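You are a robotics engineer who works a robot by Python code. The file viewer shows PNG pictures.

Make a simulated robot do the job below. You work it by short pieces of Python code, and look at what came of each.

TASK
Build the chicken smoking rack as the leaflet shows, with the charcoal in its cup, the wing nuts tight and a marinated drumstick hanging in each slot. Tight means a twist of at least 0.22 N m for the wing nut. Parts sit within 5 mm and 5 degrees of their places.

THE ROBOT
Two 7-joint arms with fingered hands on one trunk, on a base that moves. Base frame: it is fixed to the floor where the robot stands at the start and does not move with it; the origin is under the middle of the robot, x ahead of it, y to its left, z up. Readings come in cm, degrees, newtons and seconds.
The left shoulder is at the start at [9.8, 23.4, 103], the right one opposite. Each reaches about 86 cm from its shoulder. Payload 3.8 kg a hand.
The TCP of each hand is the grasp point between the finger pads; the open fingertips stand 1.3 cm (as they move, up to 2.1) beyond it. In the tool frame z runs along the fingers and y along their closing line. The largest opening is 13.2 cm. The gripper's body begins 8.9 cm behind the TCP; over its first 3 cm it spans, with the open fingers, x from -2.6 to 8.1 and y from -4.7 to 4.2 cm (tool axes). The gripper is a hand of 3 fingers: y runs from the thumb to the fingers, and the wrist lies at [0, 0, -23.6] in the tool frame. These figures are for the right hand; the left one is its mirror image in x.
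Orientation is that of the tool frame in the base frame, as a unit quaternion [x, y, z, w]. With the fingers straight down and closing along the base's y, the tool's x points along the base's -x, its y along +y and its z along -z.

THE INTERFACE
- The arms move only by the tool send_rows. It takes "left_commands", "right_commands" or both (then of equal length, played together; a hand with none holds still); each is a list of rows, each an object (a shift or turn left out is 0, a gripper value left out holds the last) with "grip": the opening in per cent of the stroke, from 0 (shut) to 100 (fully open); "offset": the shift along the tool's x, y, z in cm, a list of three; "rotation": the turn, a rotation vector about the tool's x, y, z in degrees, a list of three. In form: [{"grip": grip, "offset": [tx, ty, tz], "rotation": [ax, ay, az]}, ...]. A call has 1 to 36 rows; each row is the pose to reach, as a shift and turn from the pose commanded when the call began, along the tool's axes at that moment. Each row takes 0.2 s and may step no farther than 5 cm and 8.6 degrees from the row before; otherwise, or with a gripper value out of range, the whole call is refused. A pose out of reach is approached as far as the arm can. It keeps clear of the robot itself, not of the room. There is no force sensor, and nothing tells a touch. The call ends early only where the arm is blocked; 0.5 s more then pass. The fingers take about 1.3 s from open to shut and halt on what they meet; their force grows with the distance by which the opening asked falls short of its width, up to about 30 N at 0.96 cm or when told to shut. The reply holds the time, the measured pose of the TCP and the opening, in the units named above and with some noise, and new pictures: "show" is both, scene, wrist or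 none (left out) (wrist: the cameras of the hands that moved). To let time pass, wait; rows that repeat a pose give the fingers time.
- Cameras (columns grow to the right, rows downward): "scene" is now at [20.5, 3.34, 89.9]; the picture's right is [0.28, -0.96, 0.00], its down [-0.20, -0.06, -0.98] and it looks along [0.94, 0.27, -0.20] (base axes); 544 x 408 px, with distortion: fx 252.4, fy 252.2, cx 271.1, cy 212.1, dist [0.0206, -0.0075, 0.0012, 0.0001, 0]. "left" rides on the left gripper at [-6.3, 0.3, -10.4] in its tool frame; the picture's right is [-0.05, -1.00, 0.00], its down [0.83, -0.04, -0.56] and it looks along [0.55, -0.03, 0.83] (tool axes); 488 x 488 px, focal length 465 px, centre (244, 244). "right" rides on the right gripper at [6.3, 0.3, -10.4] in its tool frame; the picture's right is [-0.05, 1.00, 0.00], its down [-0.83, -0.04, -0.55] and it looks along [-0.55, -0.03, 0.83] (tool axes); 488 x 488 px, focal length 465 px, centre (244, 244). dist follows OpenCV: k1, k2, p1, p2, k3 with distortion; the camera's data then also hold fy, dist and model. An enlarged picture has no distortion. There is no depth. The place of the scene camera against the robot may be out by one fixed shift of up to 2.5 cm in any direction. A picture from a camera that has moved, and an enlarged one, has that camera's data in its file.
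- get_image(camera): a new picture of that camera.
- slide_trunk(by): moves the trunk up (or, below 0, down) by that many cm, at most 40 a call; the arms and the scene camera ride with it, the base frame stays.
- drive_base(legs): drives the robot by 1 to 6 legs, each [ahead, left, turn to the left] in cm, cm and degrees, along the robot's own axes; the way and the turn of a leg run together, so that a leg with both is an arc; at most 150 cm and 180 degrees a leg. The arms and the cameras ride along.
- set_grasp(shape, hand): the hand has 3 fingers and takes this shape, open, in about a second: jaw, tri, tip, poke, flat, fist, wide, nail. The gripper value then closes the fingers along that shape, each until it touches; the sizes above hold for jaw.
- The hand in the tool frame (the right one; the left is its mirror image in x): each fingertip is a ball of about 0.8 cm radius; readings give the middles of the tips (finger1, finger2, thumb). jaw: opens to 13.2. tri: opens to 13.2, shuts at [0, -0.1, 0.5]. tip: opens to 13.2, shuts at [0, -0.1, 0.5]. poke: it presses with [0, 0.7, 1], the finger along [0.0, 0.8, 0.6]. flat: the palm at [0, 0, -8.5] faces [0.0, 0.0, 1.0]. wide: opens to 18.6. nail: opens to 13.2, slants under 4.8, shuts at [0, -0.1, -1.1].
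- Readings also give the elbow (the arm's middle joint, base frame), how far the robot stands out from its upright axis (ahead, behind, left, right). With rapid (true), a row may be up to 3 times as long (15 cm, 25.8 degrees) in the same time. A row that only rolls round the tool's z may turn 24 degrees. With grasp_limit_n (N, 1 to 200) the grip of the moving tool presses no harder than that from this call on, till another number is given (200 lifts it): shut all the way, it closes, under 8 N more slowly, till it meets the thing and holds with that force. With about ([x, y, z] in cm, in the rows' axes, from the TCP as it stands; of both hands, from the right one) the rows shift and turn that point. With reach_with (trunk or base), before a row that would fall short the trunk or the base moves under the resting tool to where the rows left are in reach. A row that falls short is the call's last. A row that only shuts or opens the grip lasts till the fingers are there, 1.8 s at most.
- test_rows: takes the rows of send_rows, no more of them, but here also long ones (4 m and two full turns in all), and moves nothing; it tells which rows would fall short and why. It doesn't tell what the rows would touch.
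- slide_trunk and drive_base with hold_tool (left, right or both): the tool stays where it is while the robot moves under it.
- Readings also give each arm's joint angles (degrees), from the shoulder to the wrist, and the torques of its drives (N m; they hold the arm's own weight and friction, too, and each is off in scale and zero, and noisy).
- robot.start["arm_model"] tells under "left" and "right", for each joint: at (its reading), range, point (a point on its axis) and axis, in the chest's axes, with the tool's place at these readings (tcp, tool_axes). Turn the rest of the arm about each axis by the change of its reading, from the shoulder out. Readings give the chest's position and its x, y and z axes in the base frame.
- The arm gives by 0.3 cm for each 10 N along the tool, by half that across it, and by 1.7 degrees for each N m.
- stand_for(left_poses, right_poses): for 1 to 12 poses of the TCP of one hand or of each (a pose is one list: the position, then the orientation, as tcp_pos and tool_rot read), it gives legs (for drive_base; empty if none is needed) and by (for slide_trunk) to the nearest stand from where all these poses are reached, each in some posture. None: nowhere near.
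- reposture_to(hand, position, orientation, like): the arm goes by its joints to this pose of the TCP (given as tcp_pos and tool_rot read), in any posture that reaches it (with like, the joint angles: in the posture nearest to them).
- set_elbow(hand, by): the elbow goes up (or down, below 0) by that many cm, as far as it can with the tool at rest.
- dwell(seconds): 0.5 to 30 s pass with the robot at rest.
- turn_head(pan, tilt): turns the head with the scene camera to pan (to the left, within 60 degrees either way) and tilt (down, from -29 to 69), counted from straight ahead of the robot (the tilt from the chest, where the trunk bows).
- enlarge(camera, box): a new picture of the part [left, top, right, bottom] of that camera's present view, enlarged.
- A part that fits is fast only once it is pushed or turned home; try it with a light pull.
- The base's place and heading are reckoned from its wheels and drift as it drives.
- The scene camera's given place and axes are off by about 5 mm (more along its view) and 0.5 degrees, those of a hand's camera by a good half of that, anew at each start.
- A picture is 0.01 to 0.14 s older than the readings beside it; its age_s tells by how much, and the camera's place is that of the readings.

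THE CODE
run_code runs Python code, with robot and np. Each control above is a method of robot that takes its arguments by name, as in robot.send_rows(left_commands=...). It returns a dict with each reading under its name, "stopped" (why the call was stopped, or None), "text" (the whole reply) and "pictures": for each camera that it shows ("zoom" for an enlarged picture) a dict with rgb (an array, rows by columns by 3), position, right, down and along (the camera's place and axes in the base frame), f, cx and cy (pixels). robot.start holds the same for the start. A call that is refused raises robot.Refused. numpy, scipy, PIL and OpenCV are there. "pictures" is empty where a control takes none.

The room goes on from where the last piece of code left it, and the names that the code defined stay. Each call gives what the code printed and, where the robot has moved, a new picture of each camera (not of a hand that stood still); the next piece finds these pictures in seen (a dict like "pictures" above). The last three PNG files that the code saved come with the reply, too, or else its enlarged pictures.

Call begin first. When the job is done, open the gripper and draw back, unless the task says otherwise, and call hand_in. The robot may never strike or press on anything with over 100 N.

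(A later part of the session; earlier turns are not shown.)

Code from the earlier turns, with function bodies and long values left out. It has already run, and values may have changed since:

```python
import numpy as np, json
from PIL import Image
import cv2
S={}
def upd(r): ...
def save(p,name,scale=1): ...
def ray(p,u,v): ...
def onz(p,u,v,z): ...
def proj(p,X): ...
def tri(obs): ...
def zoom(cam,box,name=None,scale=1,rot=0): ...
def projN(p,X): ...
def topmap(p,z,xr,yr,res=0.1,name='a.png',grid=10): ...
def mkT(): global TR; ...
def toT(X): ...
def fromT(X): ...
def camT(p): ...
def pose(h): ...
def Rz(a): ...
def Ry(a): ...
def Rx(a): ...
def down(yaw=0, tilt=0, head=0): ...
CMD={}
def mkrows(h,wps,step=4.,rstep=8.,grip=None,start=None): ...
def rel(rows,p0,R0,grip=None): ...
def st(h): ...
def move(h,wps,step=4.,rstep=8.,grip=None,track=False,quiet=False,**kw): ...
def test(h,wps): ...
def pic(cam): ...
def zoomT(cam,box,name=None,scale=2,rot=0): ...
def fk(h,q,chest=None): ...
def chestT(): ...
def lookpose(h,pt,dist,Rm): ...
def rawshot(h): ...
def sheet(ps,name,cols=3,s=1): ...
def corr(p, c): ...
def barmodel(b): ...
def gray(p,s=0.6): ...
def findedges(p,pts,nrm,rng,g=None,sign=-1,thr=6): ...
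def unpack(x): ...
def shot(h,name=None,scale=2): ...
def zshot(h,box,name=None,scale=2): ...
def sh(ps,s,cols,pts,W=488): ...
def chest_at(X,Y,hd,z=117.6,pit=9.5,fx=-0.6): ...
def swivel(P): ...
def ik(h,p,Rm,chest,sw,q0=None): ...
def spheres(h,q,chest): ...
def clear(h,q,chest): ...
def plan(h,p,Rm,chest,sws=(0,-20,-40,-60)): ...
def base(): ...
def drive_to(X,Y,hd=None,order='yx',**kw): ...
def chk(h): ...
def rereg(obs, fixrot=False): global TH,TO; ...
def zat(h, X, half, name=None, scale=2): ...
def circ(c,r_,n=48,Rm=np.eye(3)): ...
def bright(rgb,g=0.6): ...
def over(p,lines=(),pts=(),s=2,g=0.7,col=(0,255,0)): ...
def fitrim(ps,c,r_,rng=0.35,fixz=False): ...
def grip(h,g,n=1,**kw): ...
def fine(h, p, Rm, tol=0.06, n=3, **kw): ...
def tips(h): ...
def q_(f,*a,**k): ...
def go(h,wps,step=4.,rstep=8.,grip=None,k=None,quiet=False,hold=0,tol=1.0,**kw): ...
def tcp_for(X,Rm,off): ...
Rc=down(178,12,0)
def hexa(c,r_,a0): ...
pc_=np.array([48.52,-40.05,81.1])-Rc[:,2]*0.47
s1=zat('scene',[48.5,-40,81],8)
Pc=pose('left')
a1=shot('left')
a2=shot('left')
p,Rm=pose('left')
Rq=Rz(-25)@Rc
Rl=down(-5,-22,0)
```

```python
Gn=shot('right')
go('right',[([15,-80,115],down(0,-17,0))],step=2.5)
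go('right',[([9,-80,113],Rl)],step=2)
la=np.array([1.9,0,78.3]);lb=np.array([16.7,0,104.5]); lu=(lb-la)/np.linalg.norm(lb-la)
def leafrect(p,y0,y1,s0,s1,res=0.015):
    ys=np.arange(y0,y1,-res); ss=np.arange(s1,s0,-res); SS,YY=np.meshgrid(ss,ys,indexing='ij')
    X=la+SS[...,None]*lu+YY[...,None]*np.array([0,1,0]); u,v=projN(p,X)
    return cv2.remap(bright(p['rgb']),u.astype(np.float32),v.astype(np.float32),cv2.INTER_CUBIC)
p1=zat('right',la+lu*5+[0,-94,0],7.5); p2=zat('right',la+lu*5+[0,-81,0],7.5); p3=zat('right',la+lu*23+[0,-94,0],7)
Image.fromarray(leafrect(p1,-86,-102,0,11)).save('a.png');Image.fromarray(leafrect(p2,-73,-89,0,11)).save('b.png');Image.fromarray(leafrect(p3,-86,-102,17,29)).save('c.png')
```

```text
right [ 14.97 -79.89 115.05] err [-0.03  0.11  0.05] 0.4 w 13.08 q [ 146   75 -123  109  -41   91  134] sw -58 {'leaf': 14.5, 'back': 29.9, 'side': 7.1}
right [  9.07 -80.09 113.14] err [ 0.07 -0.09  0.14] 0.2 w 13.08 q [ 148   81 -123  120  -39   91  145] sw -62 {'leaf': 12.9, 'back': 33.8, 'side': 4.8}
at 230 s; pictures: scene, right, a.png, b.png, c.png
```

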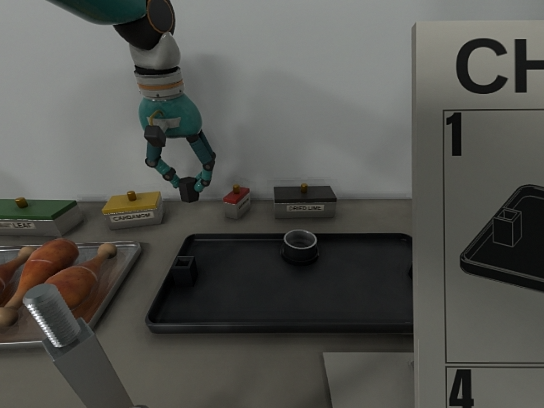

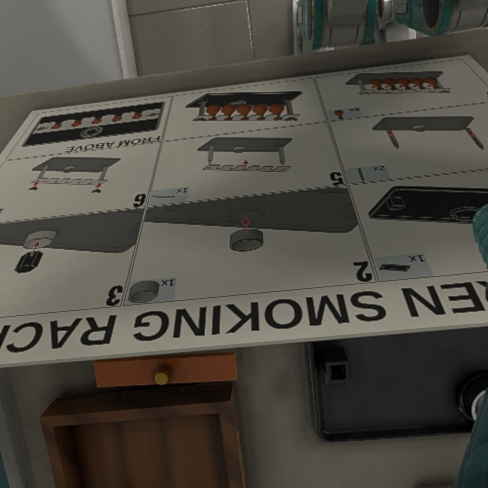

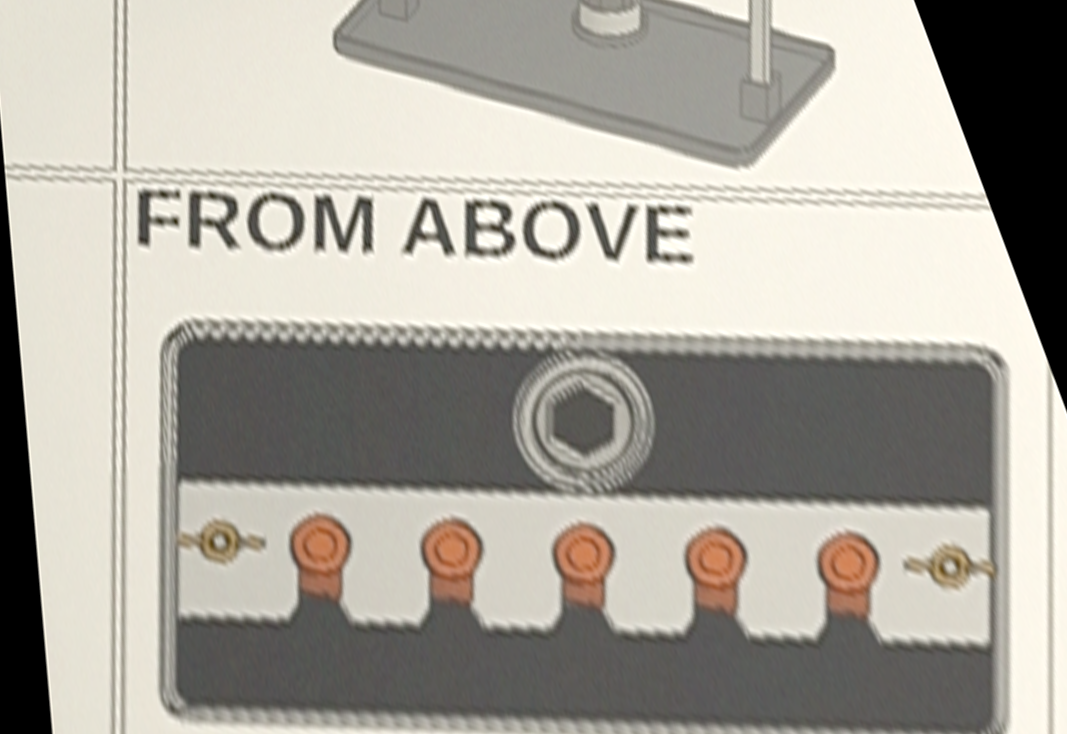

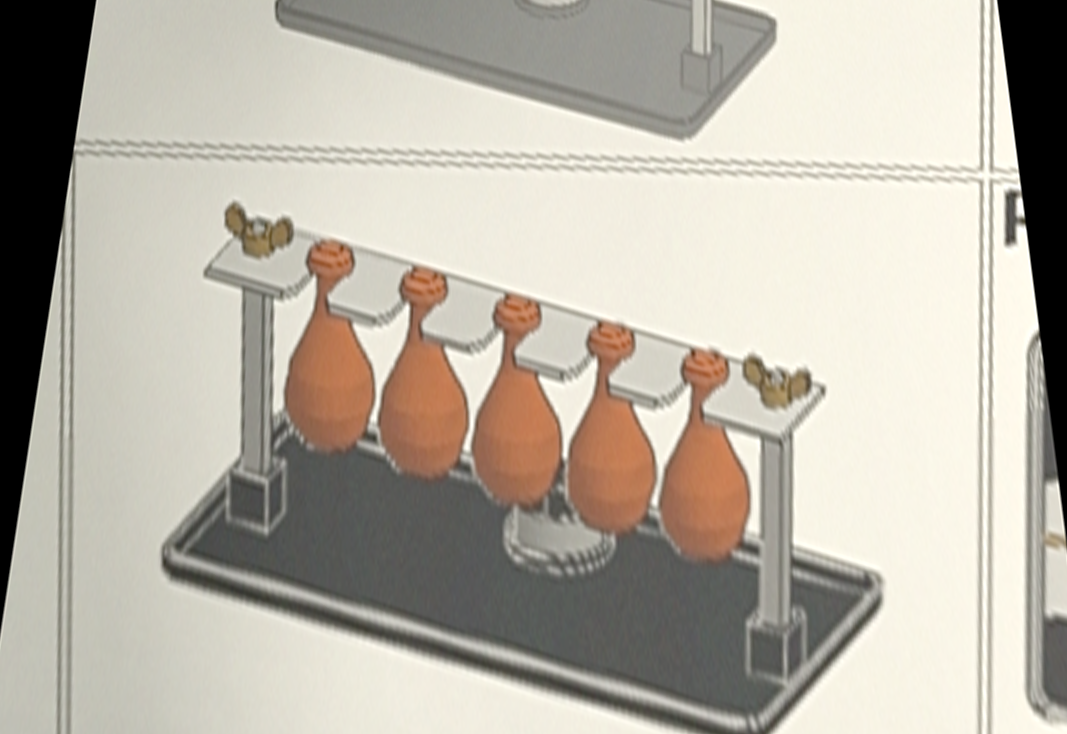

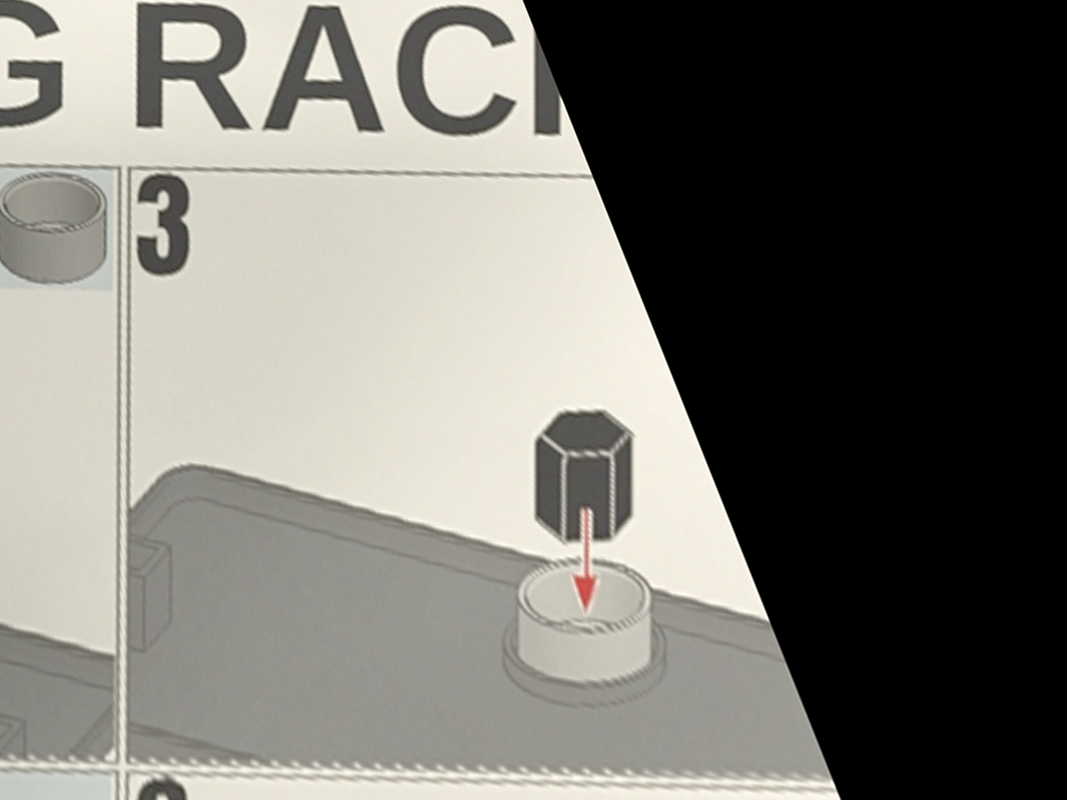

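```python
go('right',[([18,-78,116],down(0,-10,0)),([36,-84,114],down(20))],step=3)
st('left'); CMD.pop('left',None)
a2=shot('left'); p,Rm=pose('left'); zt=81.7+p[2]-Pc[0][2]
H=np.array([onz(a2,(u-732)/1.5,v/1.5,zt) for u,v in [(1070,283),(1160,310),(1164,376),(1090,411),(1009,386),(988,314)]]); hc=H.mean(0)
ang=(np.degrees(np.arctan2(*(H-hc)[:,1::-1].T))+30)%60-30; print(hc,np.linalg.norm(H-hc,axis=1),ang)
coal_in=Rm.T@(hc-p); Rq=Rz(-ang.mean()-0.5)@Rm; print(coal_in)
cupc=np.array([36.3,-59.33,0])
go('left',[(p+[-3,0,3],Rm),(tcp_for(cupc+[0,2,89],Rq,coal_in),Rq)],step=2.5)
go('left',(tcp_for(cupc+[0,0,86],Rq,coal_in),Rq),step=1.5)
a3=zshot('left',[80,0,400,320]); s3=zat('scene',cupc+[0,0,82],6); p,Rm=pose('left'); c=p+Rm@coal_in
sheet([over(a3,[hexa(c,1.7,0),hexa(c-[0,0,3.6],1.7,0),circ(cupc+[0,0,81.0],2.3)],s=1.5),over(s3,s=1.5)],'a.png',2)
```

```text
right [ 36.18 -83.99 113.75] err [ 0.18  0.01 -0.25] 0.5 w 13.08 q [ 127   61 -114   70  -54   88   94] sw -58 {'leaf': 21.8, 'back': 14.2, 'side': 12.3}
left T pos [ 48.31 -40.16  85.51] z [ 0.21  0.   -0.98] y [-0.03 -1.   -0.01] w 2.18 q [94.4, 30.6, -102.8, 45.9, -75.0, 58.9, 122.2] elb [ 18. -28. 119.]
[ 48.26 -40.33  85.69] [1.51 1.62 1.66 1.66 1.63 1.74] [6.46 5.78 7.03 6.46 6.12 2.18]
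[-0.    0.17 -0.19]
left [ 36.48 -56.94  88.97] err [0.11 0.23 0.15] 0.3 w 2.21 q [ 106   25 -105   75  -83   58  153] sw 59 {'leaf': 11.1, 'back': 16.3, 'side': 48.7}
left [ 36.33 -59.41  85.76] err [-0.04 -0.25 -0.06] 0.3 w 2.21 q [ 104   20 -106   70  -83   56  154] sw 58 {'leaf': 10.6, 'back': 16.5, 'side': 46.5}
at 236 s; pictures: scene, right, left, a.png
```

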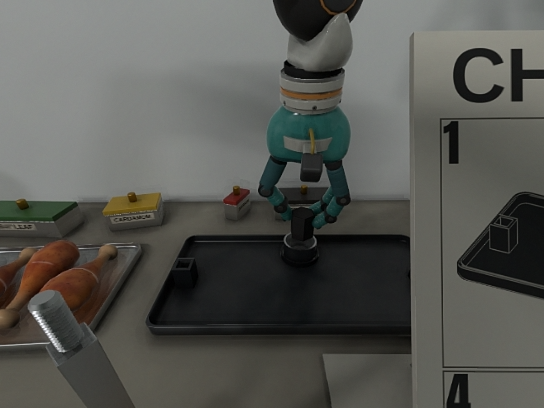

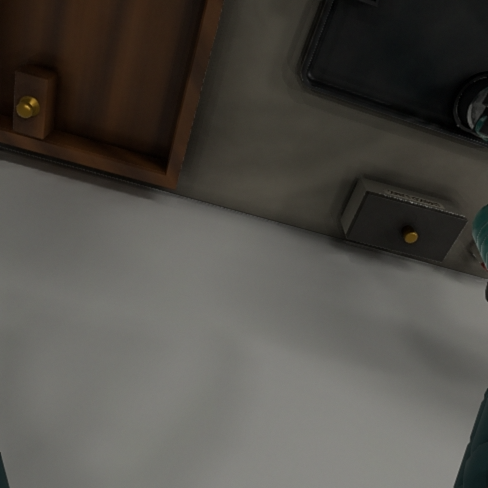

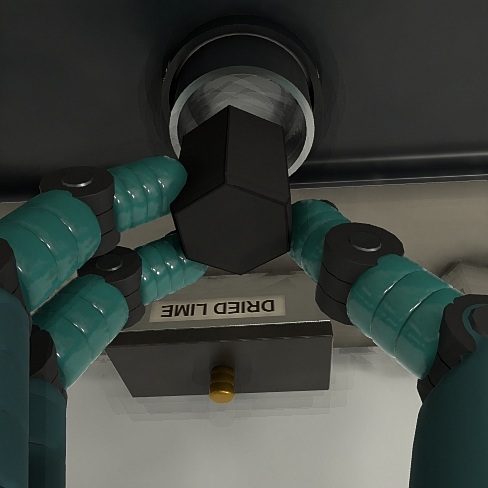

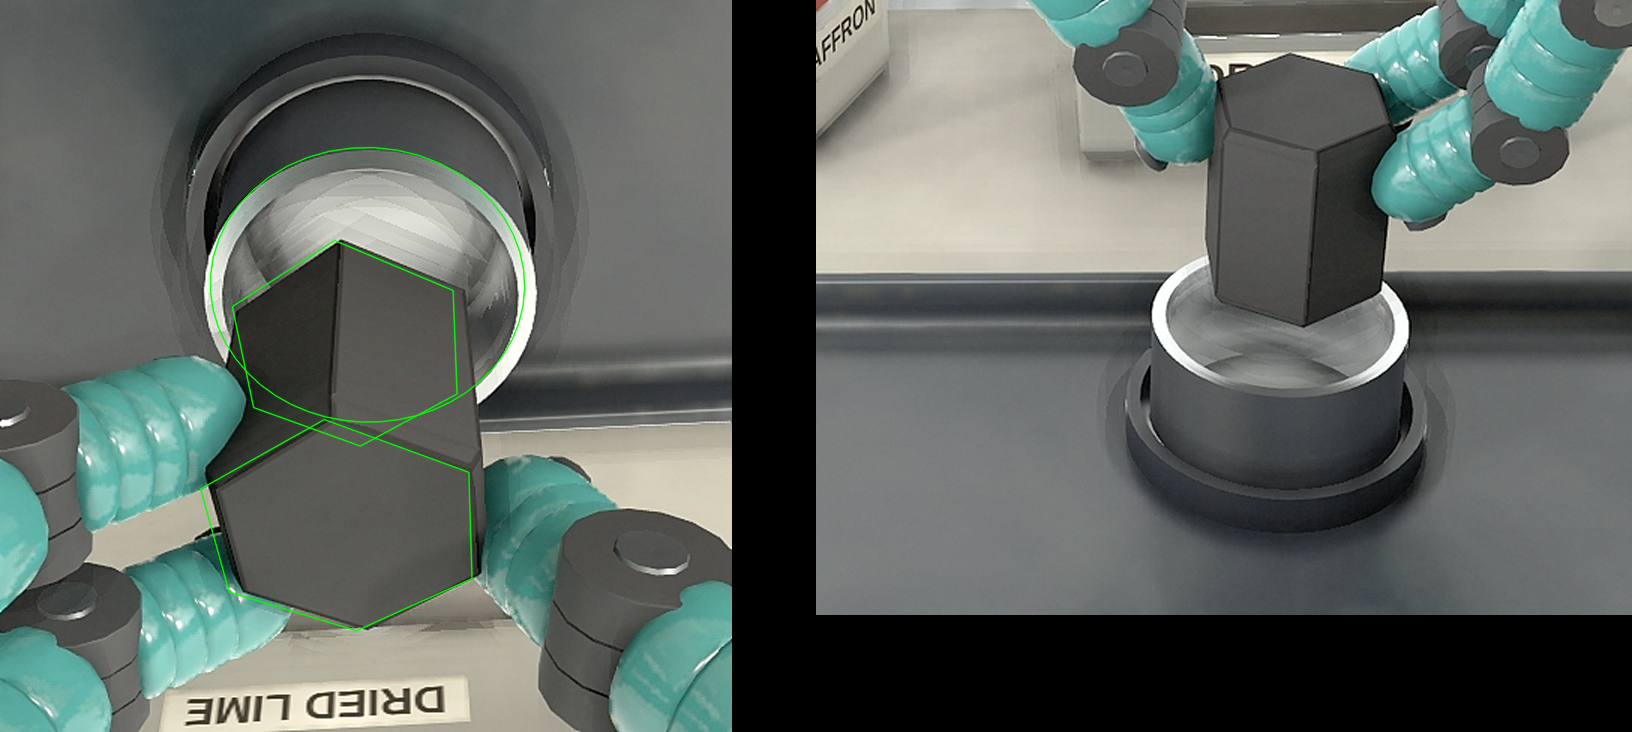

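```python
cupc=np.array([36.35,-59.3,0])
go('left',(tcp_for(cupc+[0,0,83.6],Rq,coal_in),Rq),step=.8)
go('left',(tcp_for(cupc+[0,0,82.8],Rq,coal_in),Rq),step=.3,k=0)
s1=zat('scene',cupc+[0,0,81],5)
grip('left',22,2);grip('left',34,2)
s2=zat('scene',cupc+[0,0,81],5)
go('left',(tcp_for(cupc+[-2,0,89],Rq,coal_in)*[0,0,1]+tcp_for(cupc,Rq,coal_in)*[1,1,0],Rq),step=1.5)
go('left',([33,-57,95],down(170)),step=2.5,grip=100)
a3=zat('left',cupc+[0,0,81],4); s3=zat('scene',cupc+[0,0,81],5)
sheet([over(x,s=1.3) for x in(s1,s2,s3,a3)],'a.png',2)
```

```text
left [ 36.39 -58.97  83.36] err [-0.02  0.17 -0.06] 0.3 w 2.21 q [ 102   19 -107   68  -84   54  154] sw 58 {'leaf': 9.9, 'back': 16.5, 'side': 46.7}
left [ 36.44 -59.32  83.12] err [ 0.03 -0.18  0.5 ] 0.5 w 2.22 q [ 102   18 -107   67  -84   54  154] sw 58 {'leaf': 9.7, 'back': 16.5, 'side': 46.3}
left [ 36.49 -59.35  88.85] err [ 0.07 -0.22  0.03] 0.3 w 4.53 q [ 107   22 -105   72  -82   59  153] sw 59 {'leaf': 10.5, 'back': 16.4, 'side': 46.3}
left [ 33.06 -57.2   95.15] err [ 0.06 -0.2   0.15] 0.2 w 12.98 q [110  27 -98  71 -69  73 142] sw 63 {'leaf': 8.4, 'back': 17.2, 'side': 48.3}
at 243 s; pictures: scene, left, a.png
```

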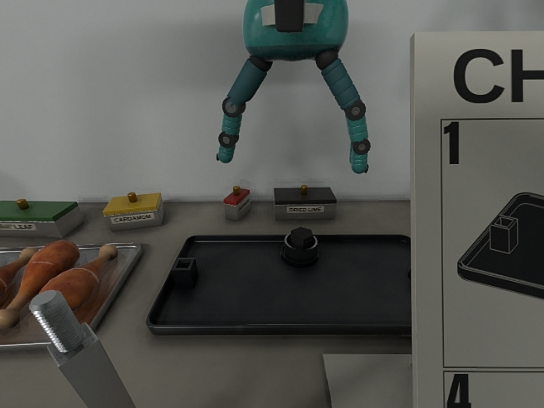

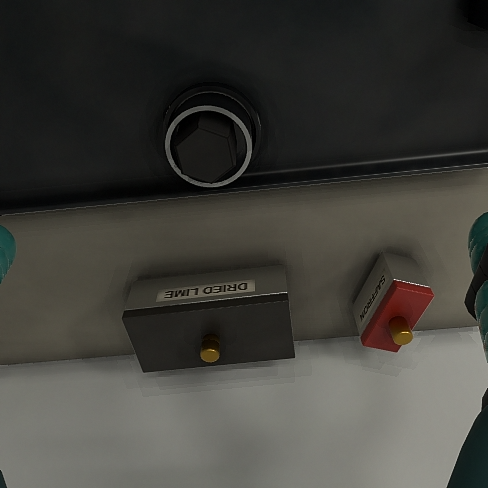

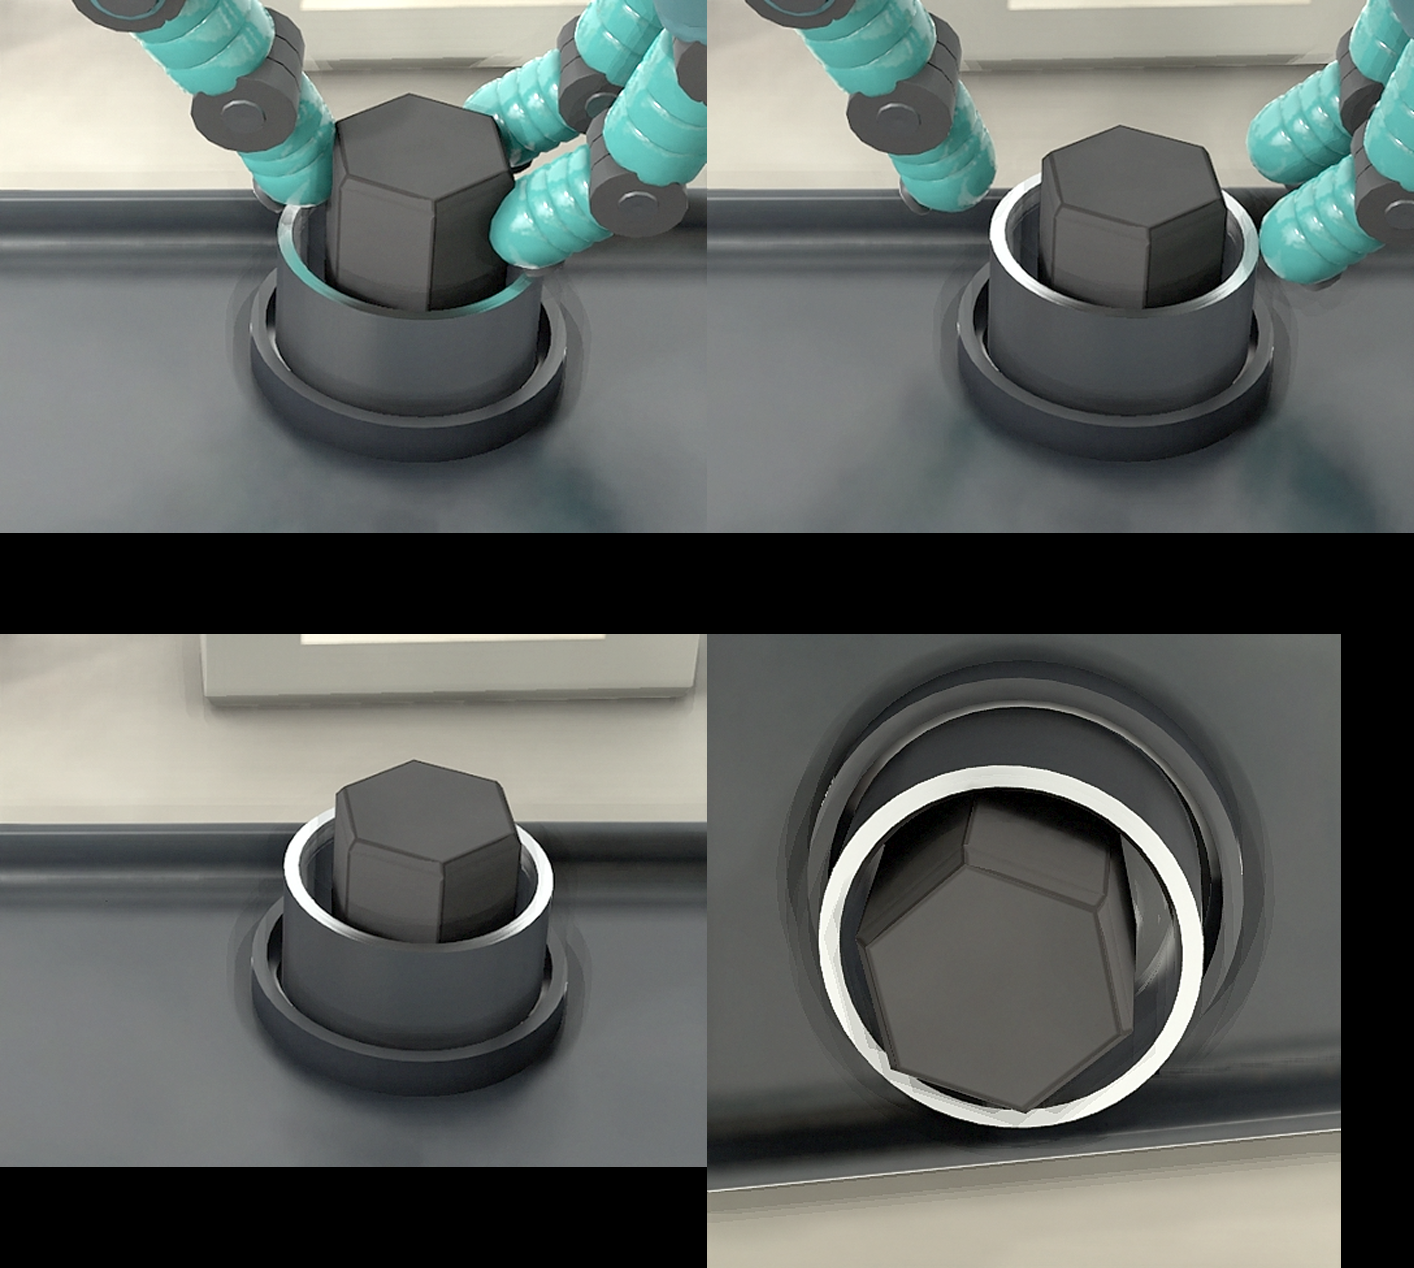

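```python
H=np.array([onz(a3,(u-707)/1.3,(v-634)/1.3,82.3) for u,v in [(966,865),(1097,907),(1132,1031),(1025,1111),(891,1068),(860,942)]]); hc=H.mean(0)
print(hc,np.linalg.norm(H-hc,axis=1),(np.degrees(np.arctan2(*(H-hc)[:,1::-1].T))+30)%60-30); print(fitrim([a3],[36.35,-59.3,81.1],2.3,.3,True))
go('left',[([35,-50,106],down(170)),([33,-32,110],down(160))])
go('right',([36,-78,114],down(0)))
r=drive_to(-26,-47,order='xy')
pr=shot('right');pl=shot('left'); sheet([pr,pl],'a.png',2,1.5)
```

```text
[ 36.28 -59.56  82.3 ] [1.58 1.63 1.74 1.66 1.69 1.7 ] [2.62 2.61 4.48 3.1  0.5  1.73]
rim [ 36.39 -59.48  81.1 ] 2.288 med 0.014
(array([ 36.39, -59.48,  81.1 ]), np.float64(2.28791141994863))
left [ 32.82 -32.01 110.11] err [-0.18 -0.01  0.11] 0.4 w 13.16 q [116  66 -95  87 -66  88 112] sw 71 {'leaf': 29.2, 'back': 17.7, 'side': 73.8}
right [ 35.91 -78.15 114.13] err [-0.09 -0.15  0.13] 0.1 w 13.08 q [ 130   55 -115   71  -51   85  120] sw -54 {'leaf': 21.8, 'back': 14.4, 'side': 15.2}
base [-25.59 -47.22  -0.81]
at 249 s; pictures: scene, right, left, a.png
```

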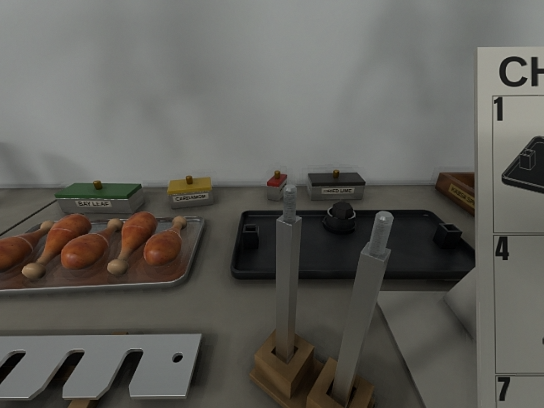

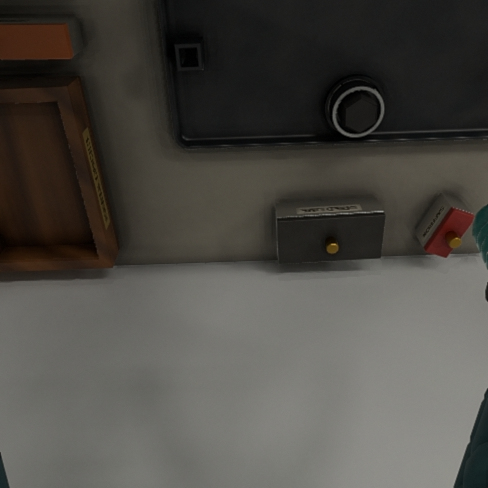

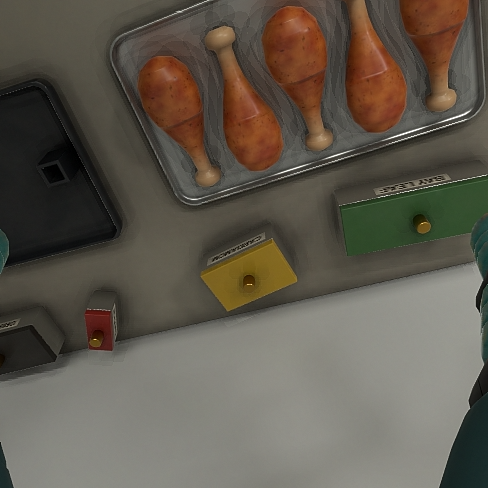

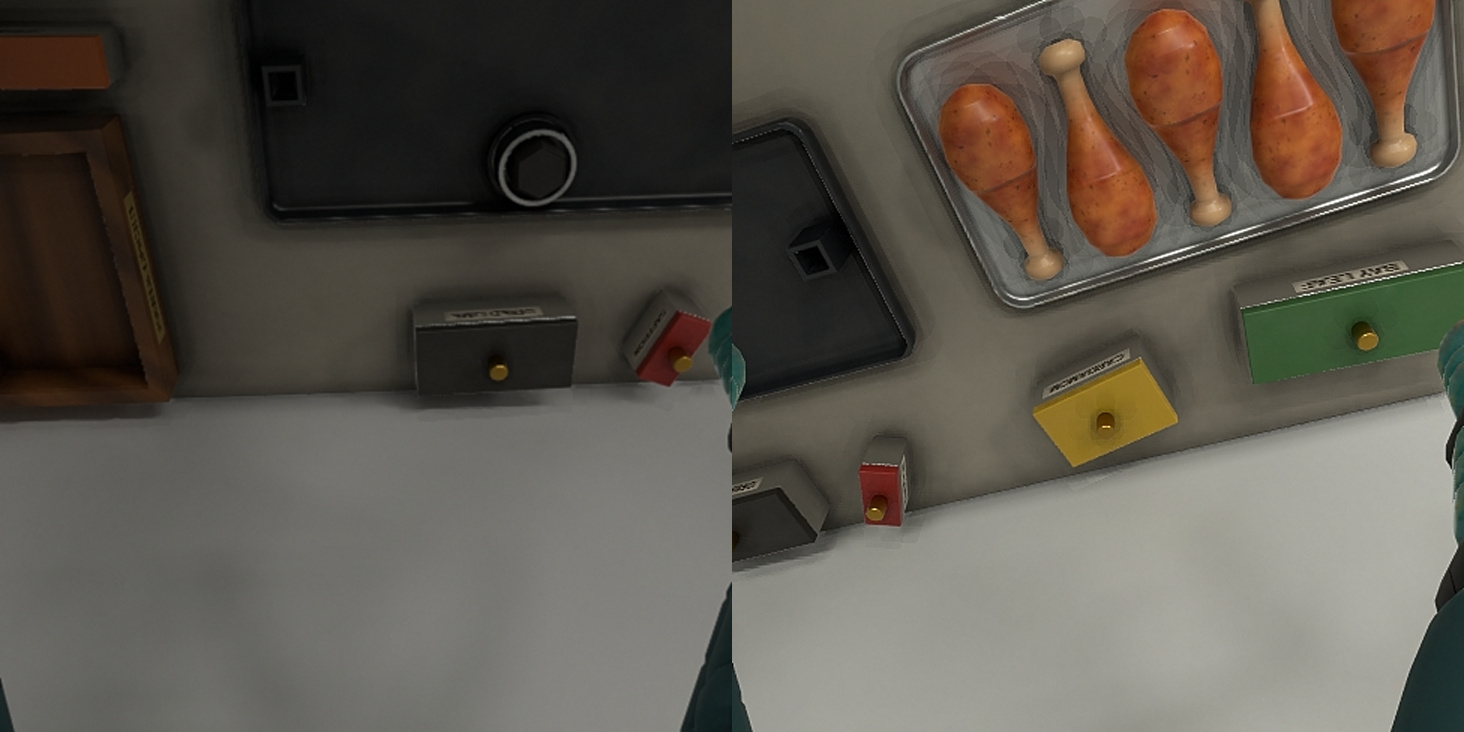

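```python
rereg([(pr,188.5,56,np.array([30.6,-74.8,81.5])),(pl,54.5,172.5,np.array([30.9,-43.7,81.5])),(pr,358,110.5,np.array([36.37,-59.35,81.1]))])
print(base())
SR=np.array([30.6,-74.8,81.5]);SL=np.array([30.9,-43.7,81.5])
def settle(): upd(robot.dwell(seconds=.5))
KR=[];KL=[]
for p,Rm in [([33,-75,106],down(0)),([33,-76,93],down(0)),([31.5,-79,90],down(90)),([32,-69,90],down(-25))]:
    if go('right',(p,Rm),step=3): settle(); KR.append(zat('right',SR,2.5))
sheet([over(x,s=1.5) for x in KR],'a.png',2)
```

```text
shift [-0.06  0.23] rot 0.2 res [0.03 0.08 0.08]
(np.float64(-25.68989637371184), np.float64(-47.189208517199454), np.float64(-0.6080417554776361))
right [ 33.26 -74.69 106.11] err [0.26 0.31 0.11] 0.3 w 13.08 q [ 117   51 -115   58  -53   81  109] sw -53 {'leaf': 13.8, 'back': 17.0, 'side': 23.8}
right [ 32.88 -76.2   93.03] err [-0.12 -0.2   0.03] 0.4 w 13.08 q [ 106   50 -116   62  -57   67  112] sw -50 {'leaf': 7.3, 'back': 17.3, 'side': 22.6}
right [ 31.49 -78.97  89.91] err [-0.01  0.03 -0.09] 0.2 w 13.08 q [  98   55 -107   65  -66   67   23] sw -59 {'leaf': 9.6, 'back': 19.3, 'side': 19.2}
right [ 31.94 -68.88  89.89] err [-0.06  0.12 -0.11] 0.3 w 13.08 q [ 107   42 -122   64  -53   60  143] sw -44 {'leaf': 7.7, 'back': 18.4, 'side': 26.6}
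at 260 s; pictures: scene, right, a.png
```

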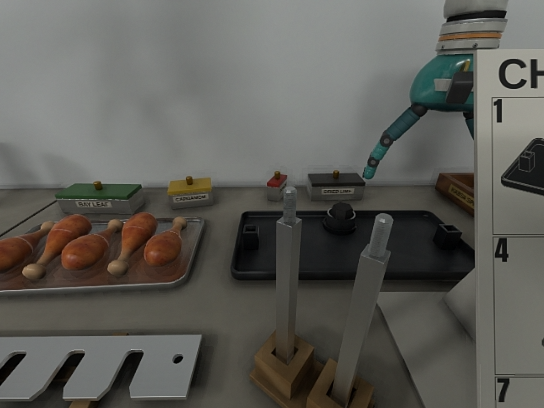

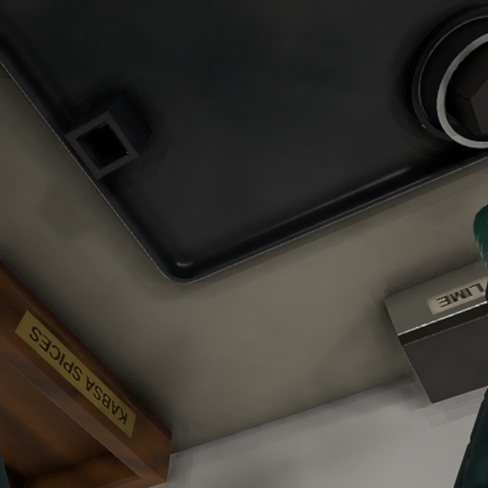

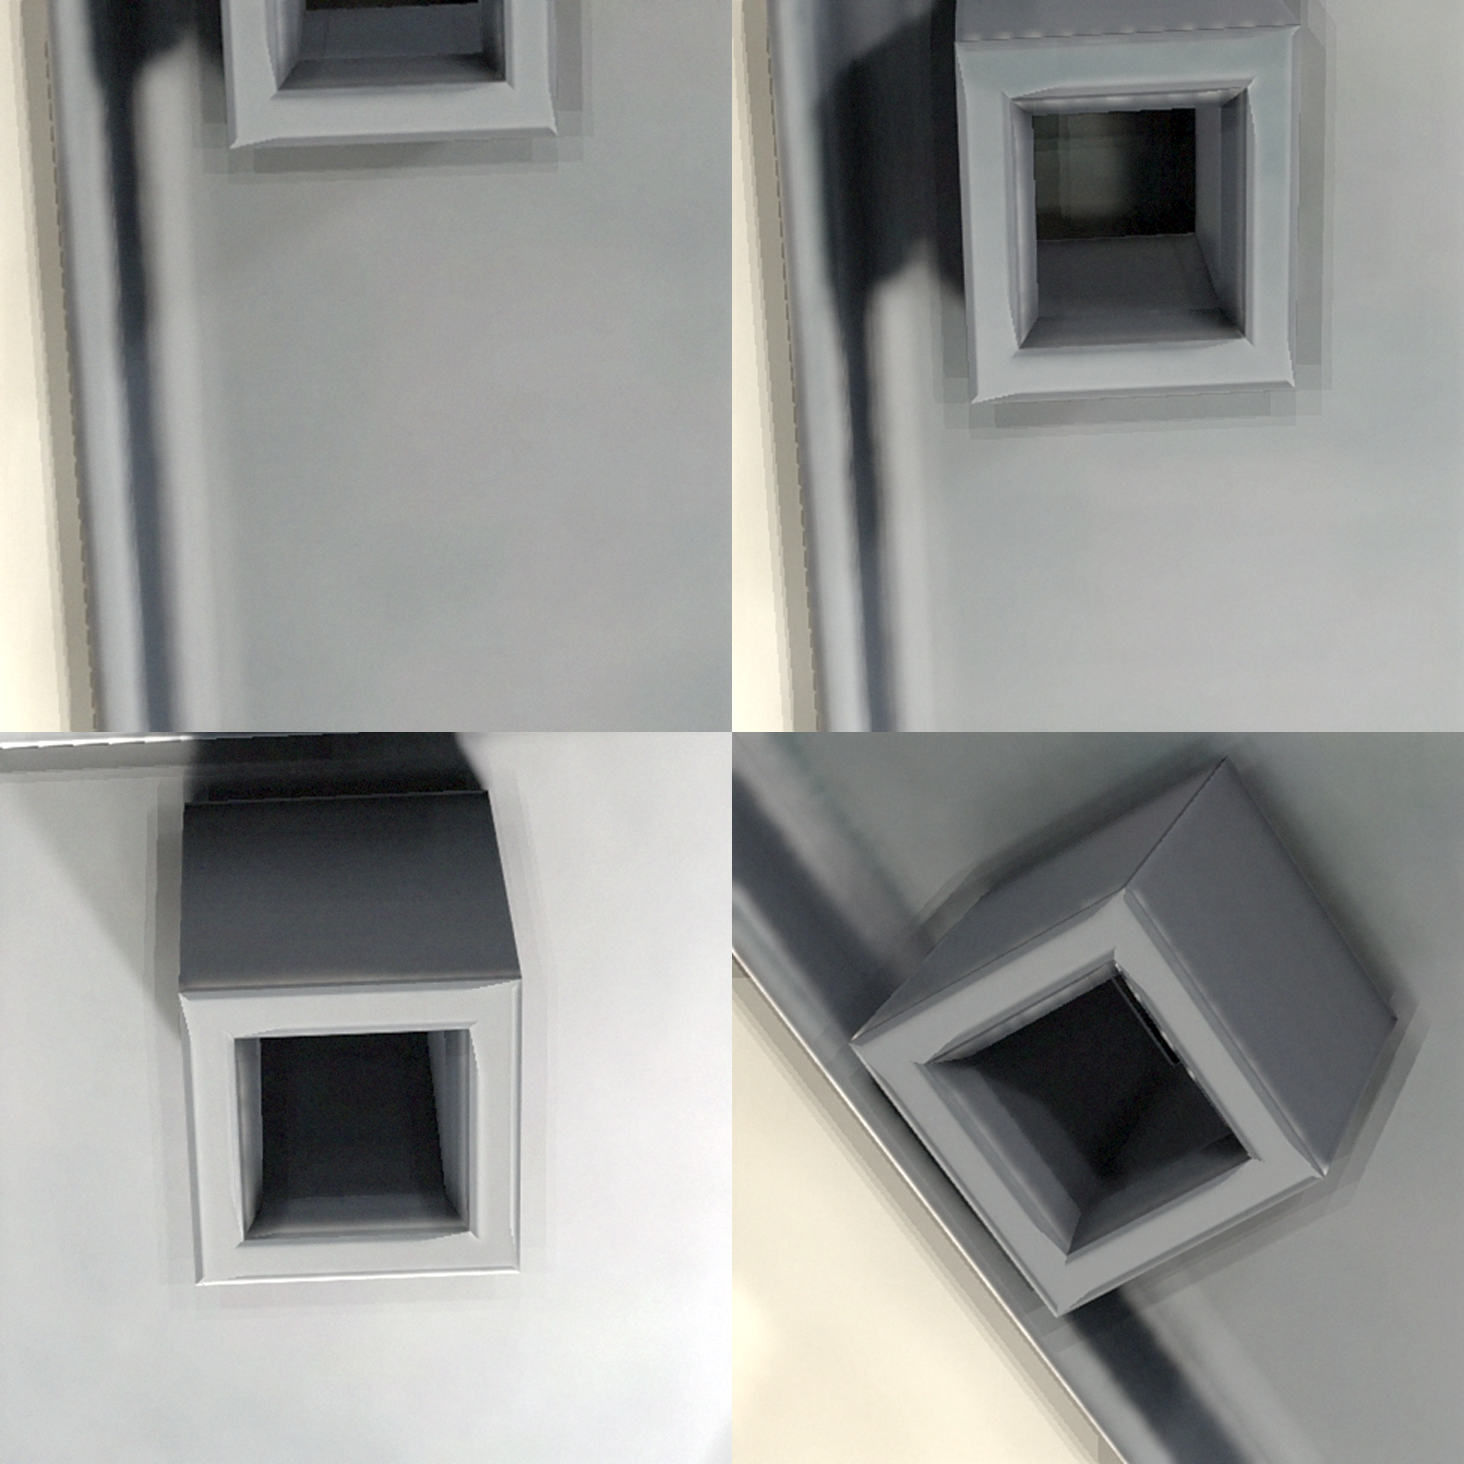

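```python
def sqfit(C):
    C=np.array(C); c=C.mean(0); a=(np.degrees(np.arctan2(*(C-c)[:,1::-1].T))%90)-45
    print('centre',c,'side',np.linalg.norm(C-c,axis=1)*2**.5,'yaw',a,a.mean().round(2)); return c,a.mean()
C=[]
for pts in [[(955,42),(521,978),(850,1042)],[(1301,24),(520,1273),(1125,889)],[(557,134),(1295,387),(197,1284),(1327,1175)],[(230,148),(972,403),(179,992),(1057,1317)]]:
    X,e=tri(sh(KR,1.5,2,pts)); C.append(X); print(X,e)
SR,SRa=sqfit(C)
print('floor',tri(sh(KR,1.5,2,[(488,792)])+[(KR[2],488/1.5,(792-732)/1.5)]) if 0 else '')
go('left',([22,-15,110],down(160)))
go('right',[([33,-66,100],down(0)),([32,-52,100],down(30))],step=3)
for p,Rm in [([30,-45,93],down(0)),([31.5,-48,90],down(90)),([34,-47,90],down(150))]:
    if go('right',(p,Rm),step=3): settle(); KL.append(zat('right',SL,2.5))
sheet([over(x,s=1.5) for x in KL],'a.png',2)
```

```text
[ 29.46 -75.79  81.81] [0.09, 0.09, 0.06]
[ 29.49 -73.54  81.85] [0.09, 0.09, 0.06]
[ 31.73 -73.55  81.8 ] [0.03, 0.07, 0.1, 0.05]
[ 31.7  -75.81  81.82] [0.03, 0.08, 0.1, 0.07]
centre [ 30.6  -74.67  81.82] side [2.25 2.24 2.25 2.24] yaw [-0.4  -0.57 -0.31 -0.69] -0.49
floor 
left [ 21.92 -15.1  110.03] err [-0.08 -0.1   0.03] 0.2 w 13.16 q [114  78 -95  92 -68  89 105] sw 74 {'leaf': 41.3, 'back': 28.4, 'side': 82.5}
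right [ 32.14 -52.27 100.02] err [ 0.14 -0.27  0.02] 0.2 w 13.08 q [ 114   26 -108   51  -55   77  100] sw -53 {'leaf': 10.2, 'back': 18.5, 'side': 35.6}
right [ 29.87 -44.82  93.08] err [-0.13  0.18  0.08] 0.2 w 13.08 q [ 111   14 -112   47  -52   71  136] sw -49 {'leaf': 13.1, 'back': 20.2, 'side': 35.5}
right [ 31.36 -47.79  89.93] err [-0.14  0.21 -0.07] 0.1 w 13.08 q [ 103   16 -103   44  -64   73   44] sw -60 {'leaf': 9.4, 'back': 19.2, 'side': 35.5}
right [ 33.93 -47.16  90.02] err [-0.07 -0.16  0.02] 0.1 w 13.08 q [100   4 -99  18 -65  80 -29] sw -64 {'leaf': 8.1, 'back': 13.9, 'side': 35.4}
at 271 s; pictures: scene, right, left, a.png
```

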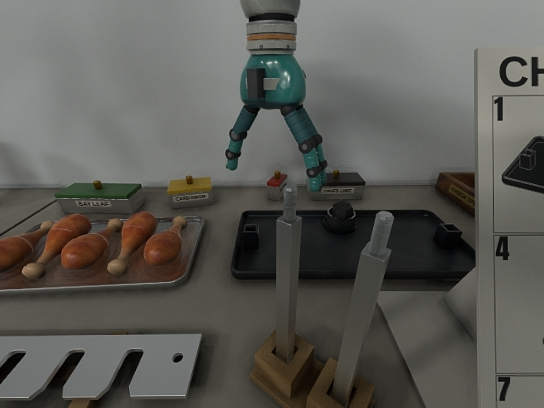

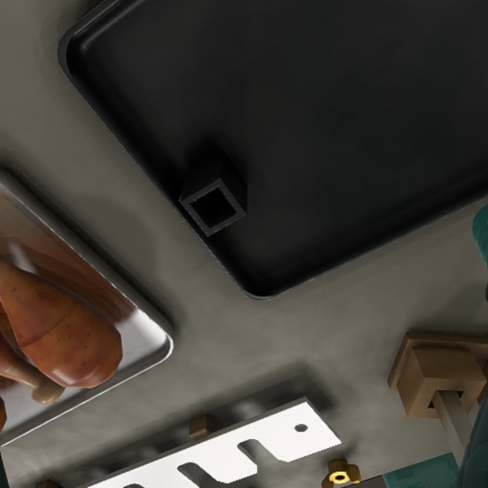

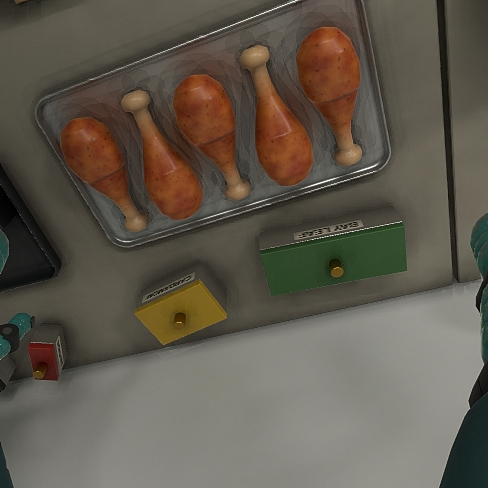

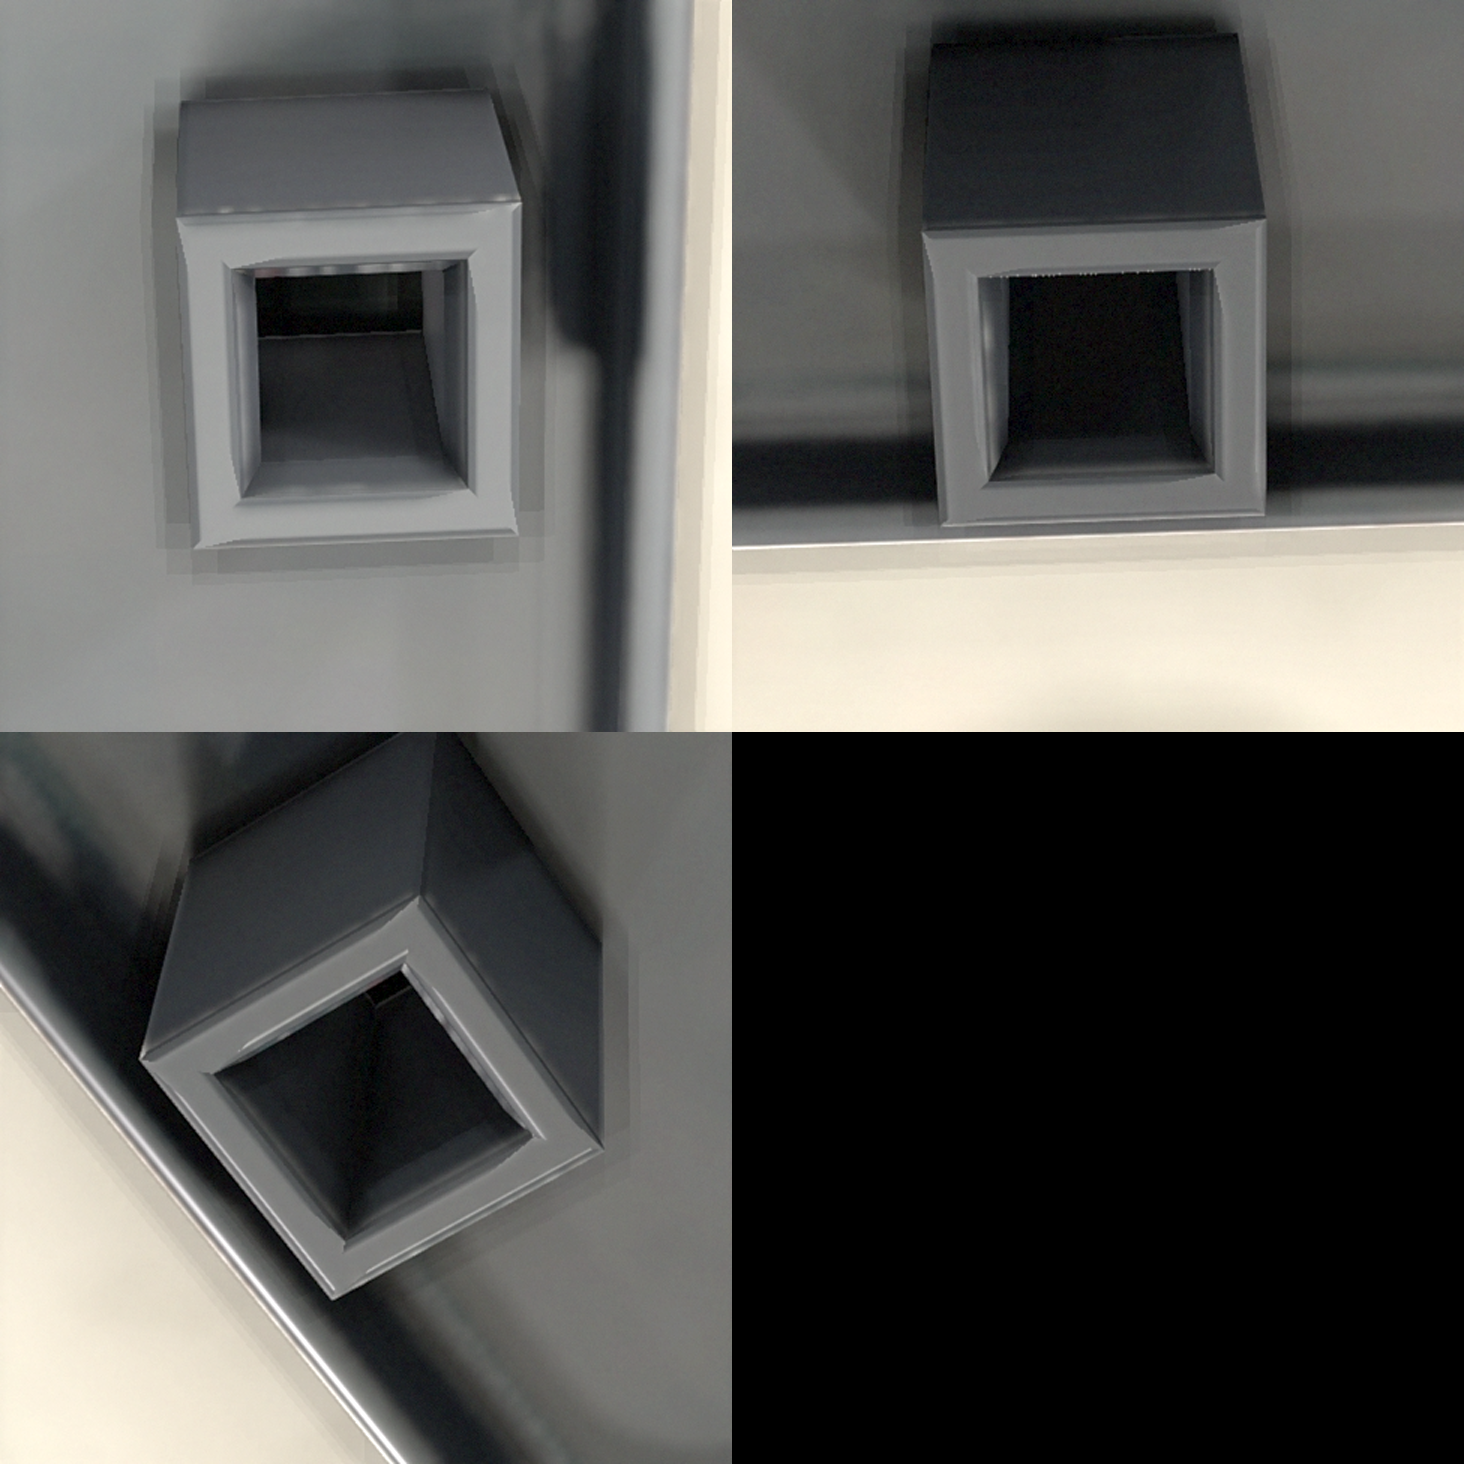

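```python
C=[]
for pts in [[(177,217),(1266,219),(604,1149)],[(522,202),(1265,515),(333,1301)],[(517,535),(942,527),(140,1058)],[(194,549),(921,231),(418,898)]]:
    X,e=tri(sh(KL,1.5,2,pts)); C.append(X); print(X,e)
SL,SLa=sqfit(C)
print('floor',tri(sh(KL,1.5,2,[(182,101),(1238,34),(600,946)])))
print(np.linalg.norm(SL-SR),np.degrees(np.arctan2(SR[0]-SL[0],SL[1]-SR[1])))
go('right',([30,-46,106],down(150)),step=3)
KP=[]
for p,Rm in [([16,-52,106],down(150)),([10,-53,106],down(80)),([9,-48,106],down(0))]:
    if go('right',(p,Rm),step=3): settle(); KP.append(zat('right',[9.8,-50.1,95.5],5))
KP.append(zat('scene',[9.8,-50.1,95.5],4))
sheet([over(x,s=1.5) for x in KP[:3]]+[over(KP[3],s=1.5)[:732,:732]],'a.png',2)
```

```text
[ 29.77 -44.9   81.72] [0.01, 0.03, 0.02]
[ 29.79 -42.64  81.74] [0.01, 0.02, 0.01]
[ 32.05 -42.67  81.74] [0.02, 0.04, 0.03]
[ 32.03 -44.92  81.75] [0.01, 0.01, 0.01]
centre [ 30.91 -43.78  81.74] side [2.26 2.27 2.26 2.26] yaw [-0.65 -0.6  -0.8  -0.57] -0.65
floor (array([ 29.77, -44.89,  78.59]), [0.01, 0.02, 0.01])
30.88999155923588 -0.5830336741799049
right [ 29.78 -46.04 106.04] err [-0.22 -0.04  0.04] 0.3 w 13.08 q [116  21 -95  48 -62  87 -13] sw -63 {'leaf': 15.5, 'back': 18.2, 'side': 35.6}
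right [ 16.04 -51.91 106.19] err [0.04 0.09 0.19] 0.3 w 13.08 q [122  46 -96 100 -63  76  12] sw -62 {'leaf': 7.5, 'back': 31.9, 'side': 27.4}
right [ 10.17 -53.05 105.77] err [ 0.17 -0.05 -0.23] 0.2 w 13.08 q [ 134   49 -107  114  -56   65   85] sw -51 {'leaf': 8.9, 'back': 40.6, 'side': 27.2}
right [  9.22 -47.91 105.89] err [ 0.22  0.09 -0.11] 0.4 w 13.08 q [ 147   36 -120  109  -40   54  158] sw -32 {'leaf': 12.4, 'back': 41.0, 'side': 35.6}
at 280 s; pictures: scene, right, a.png
```

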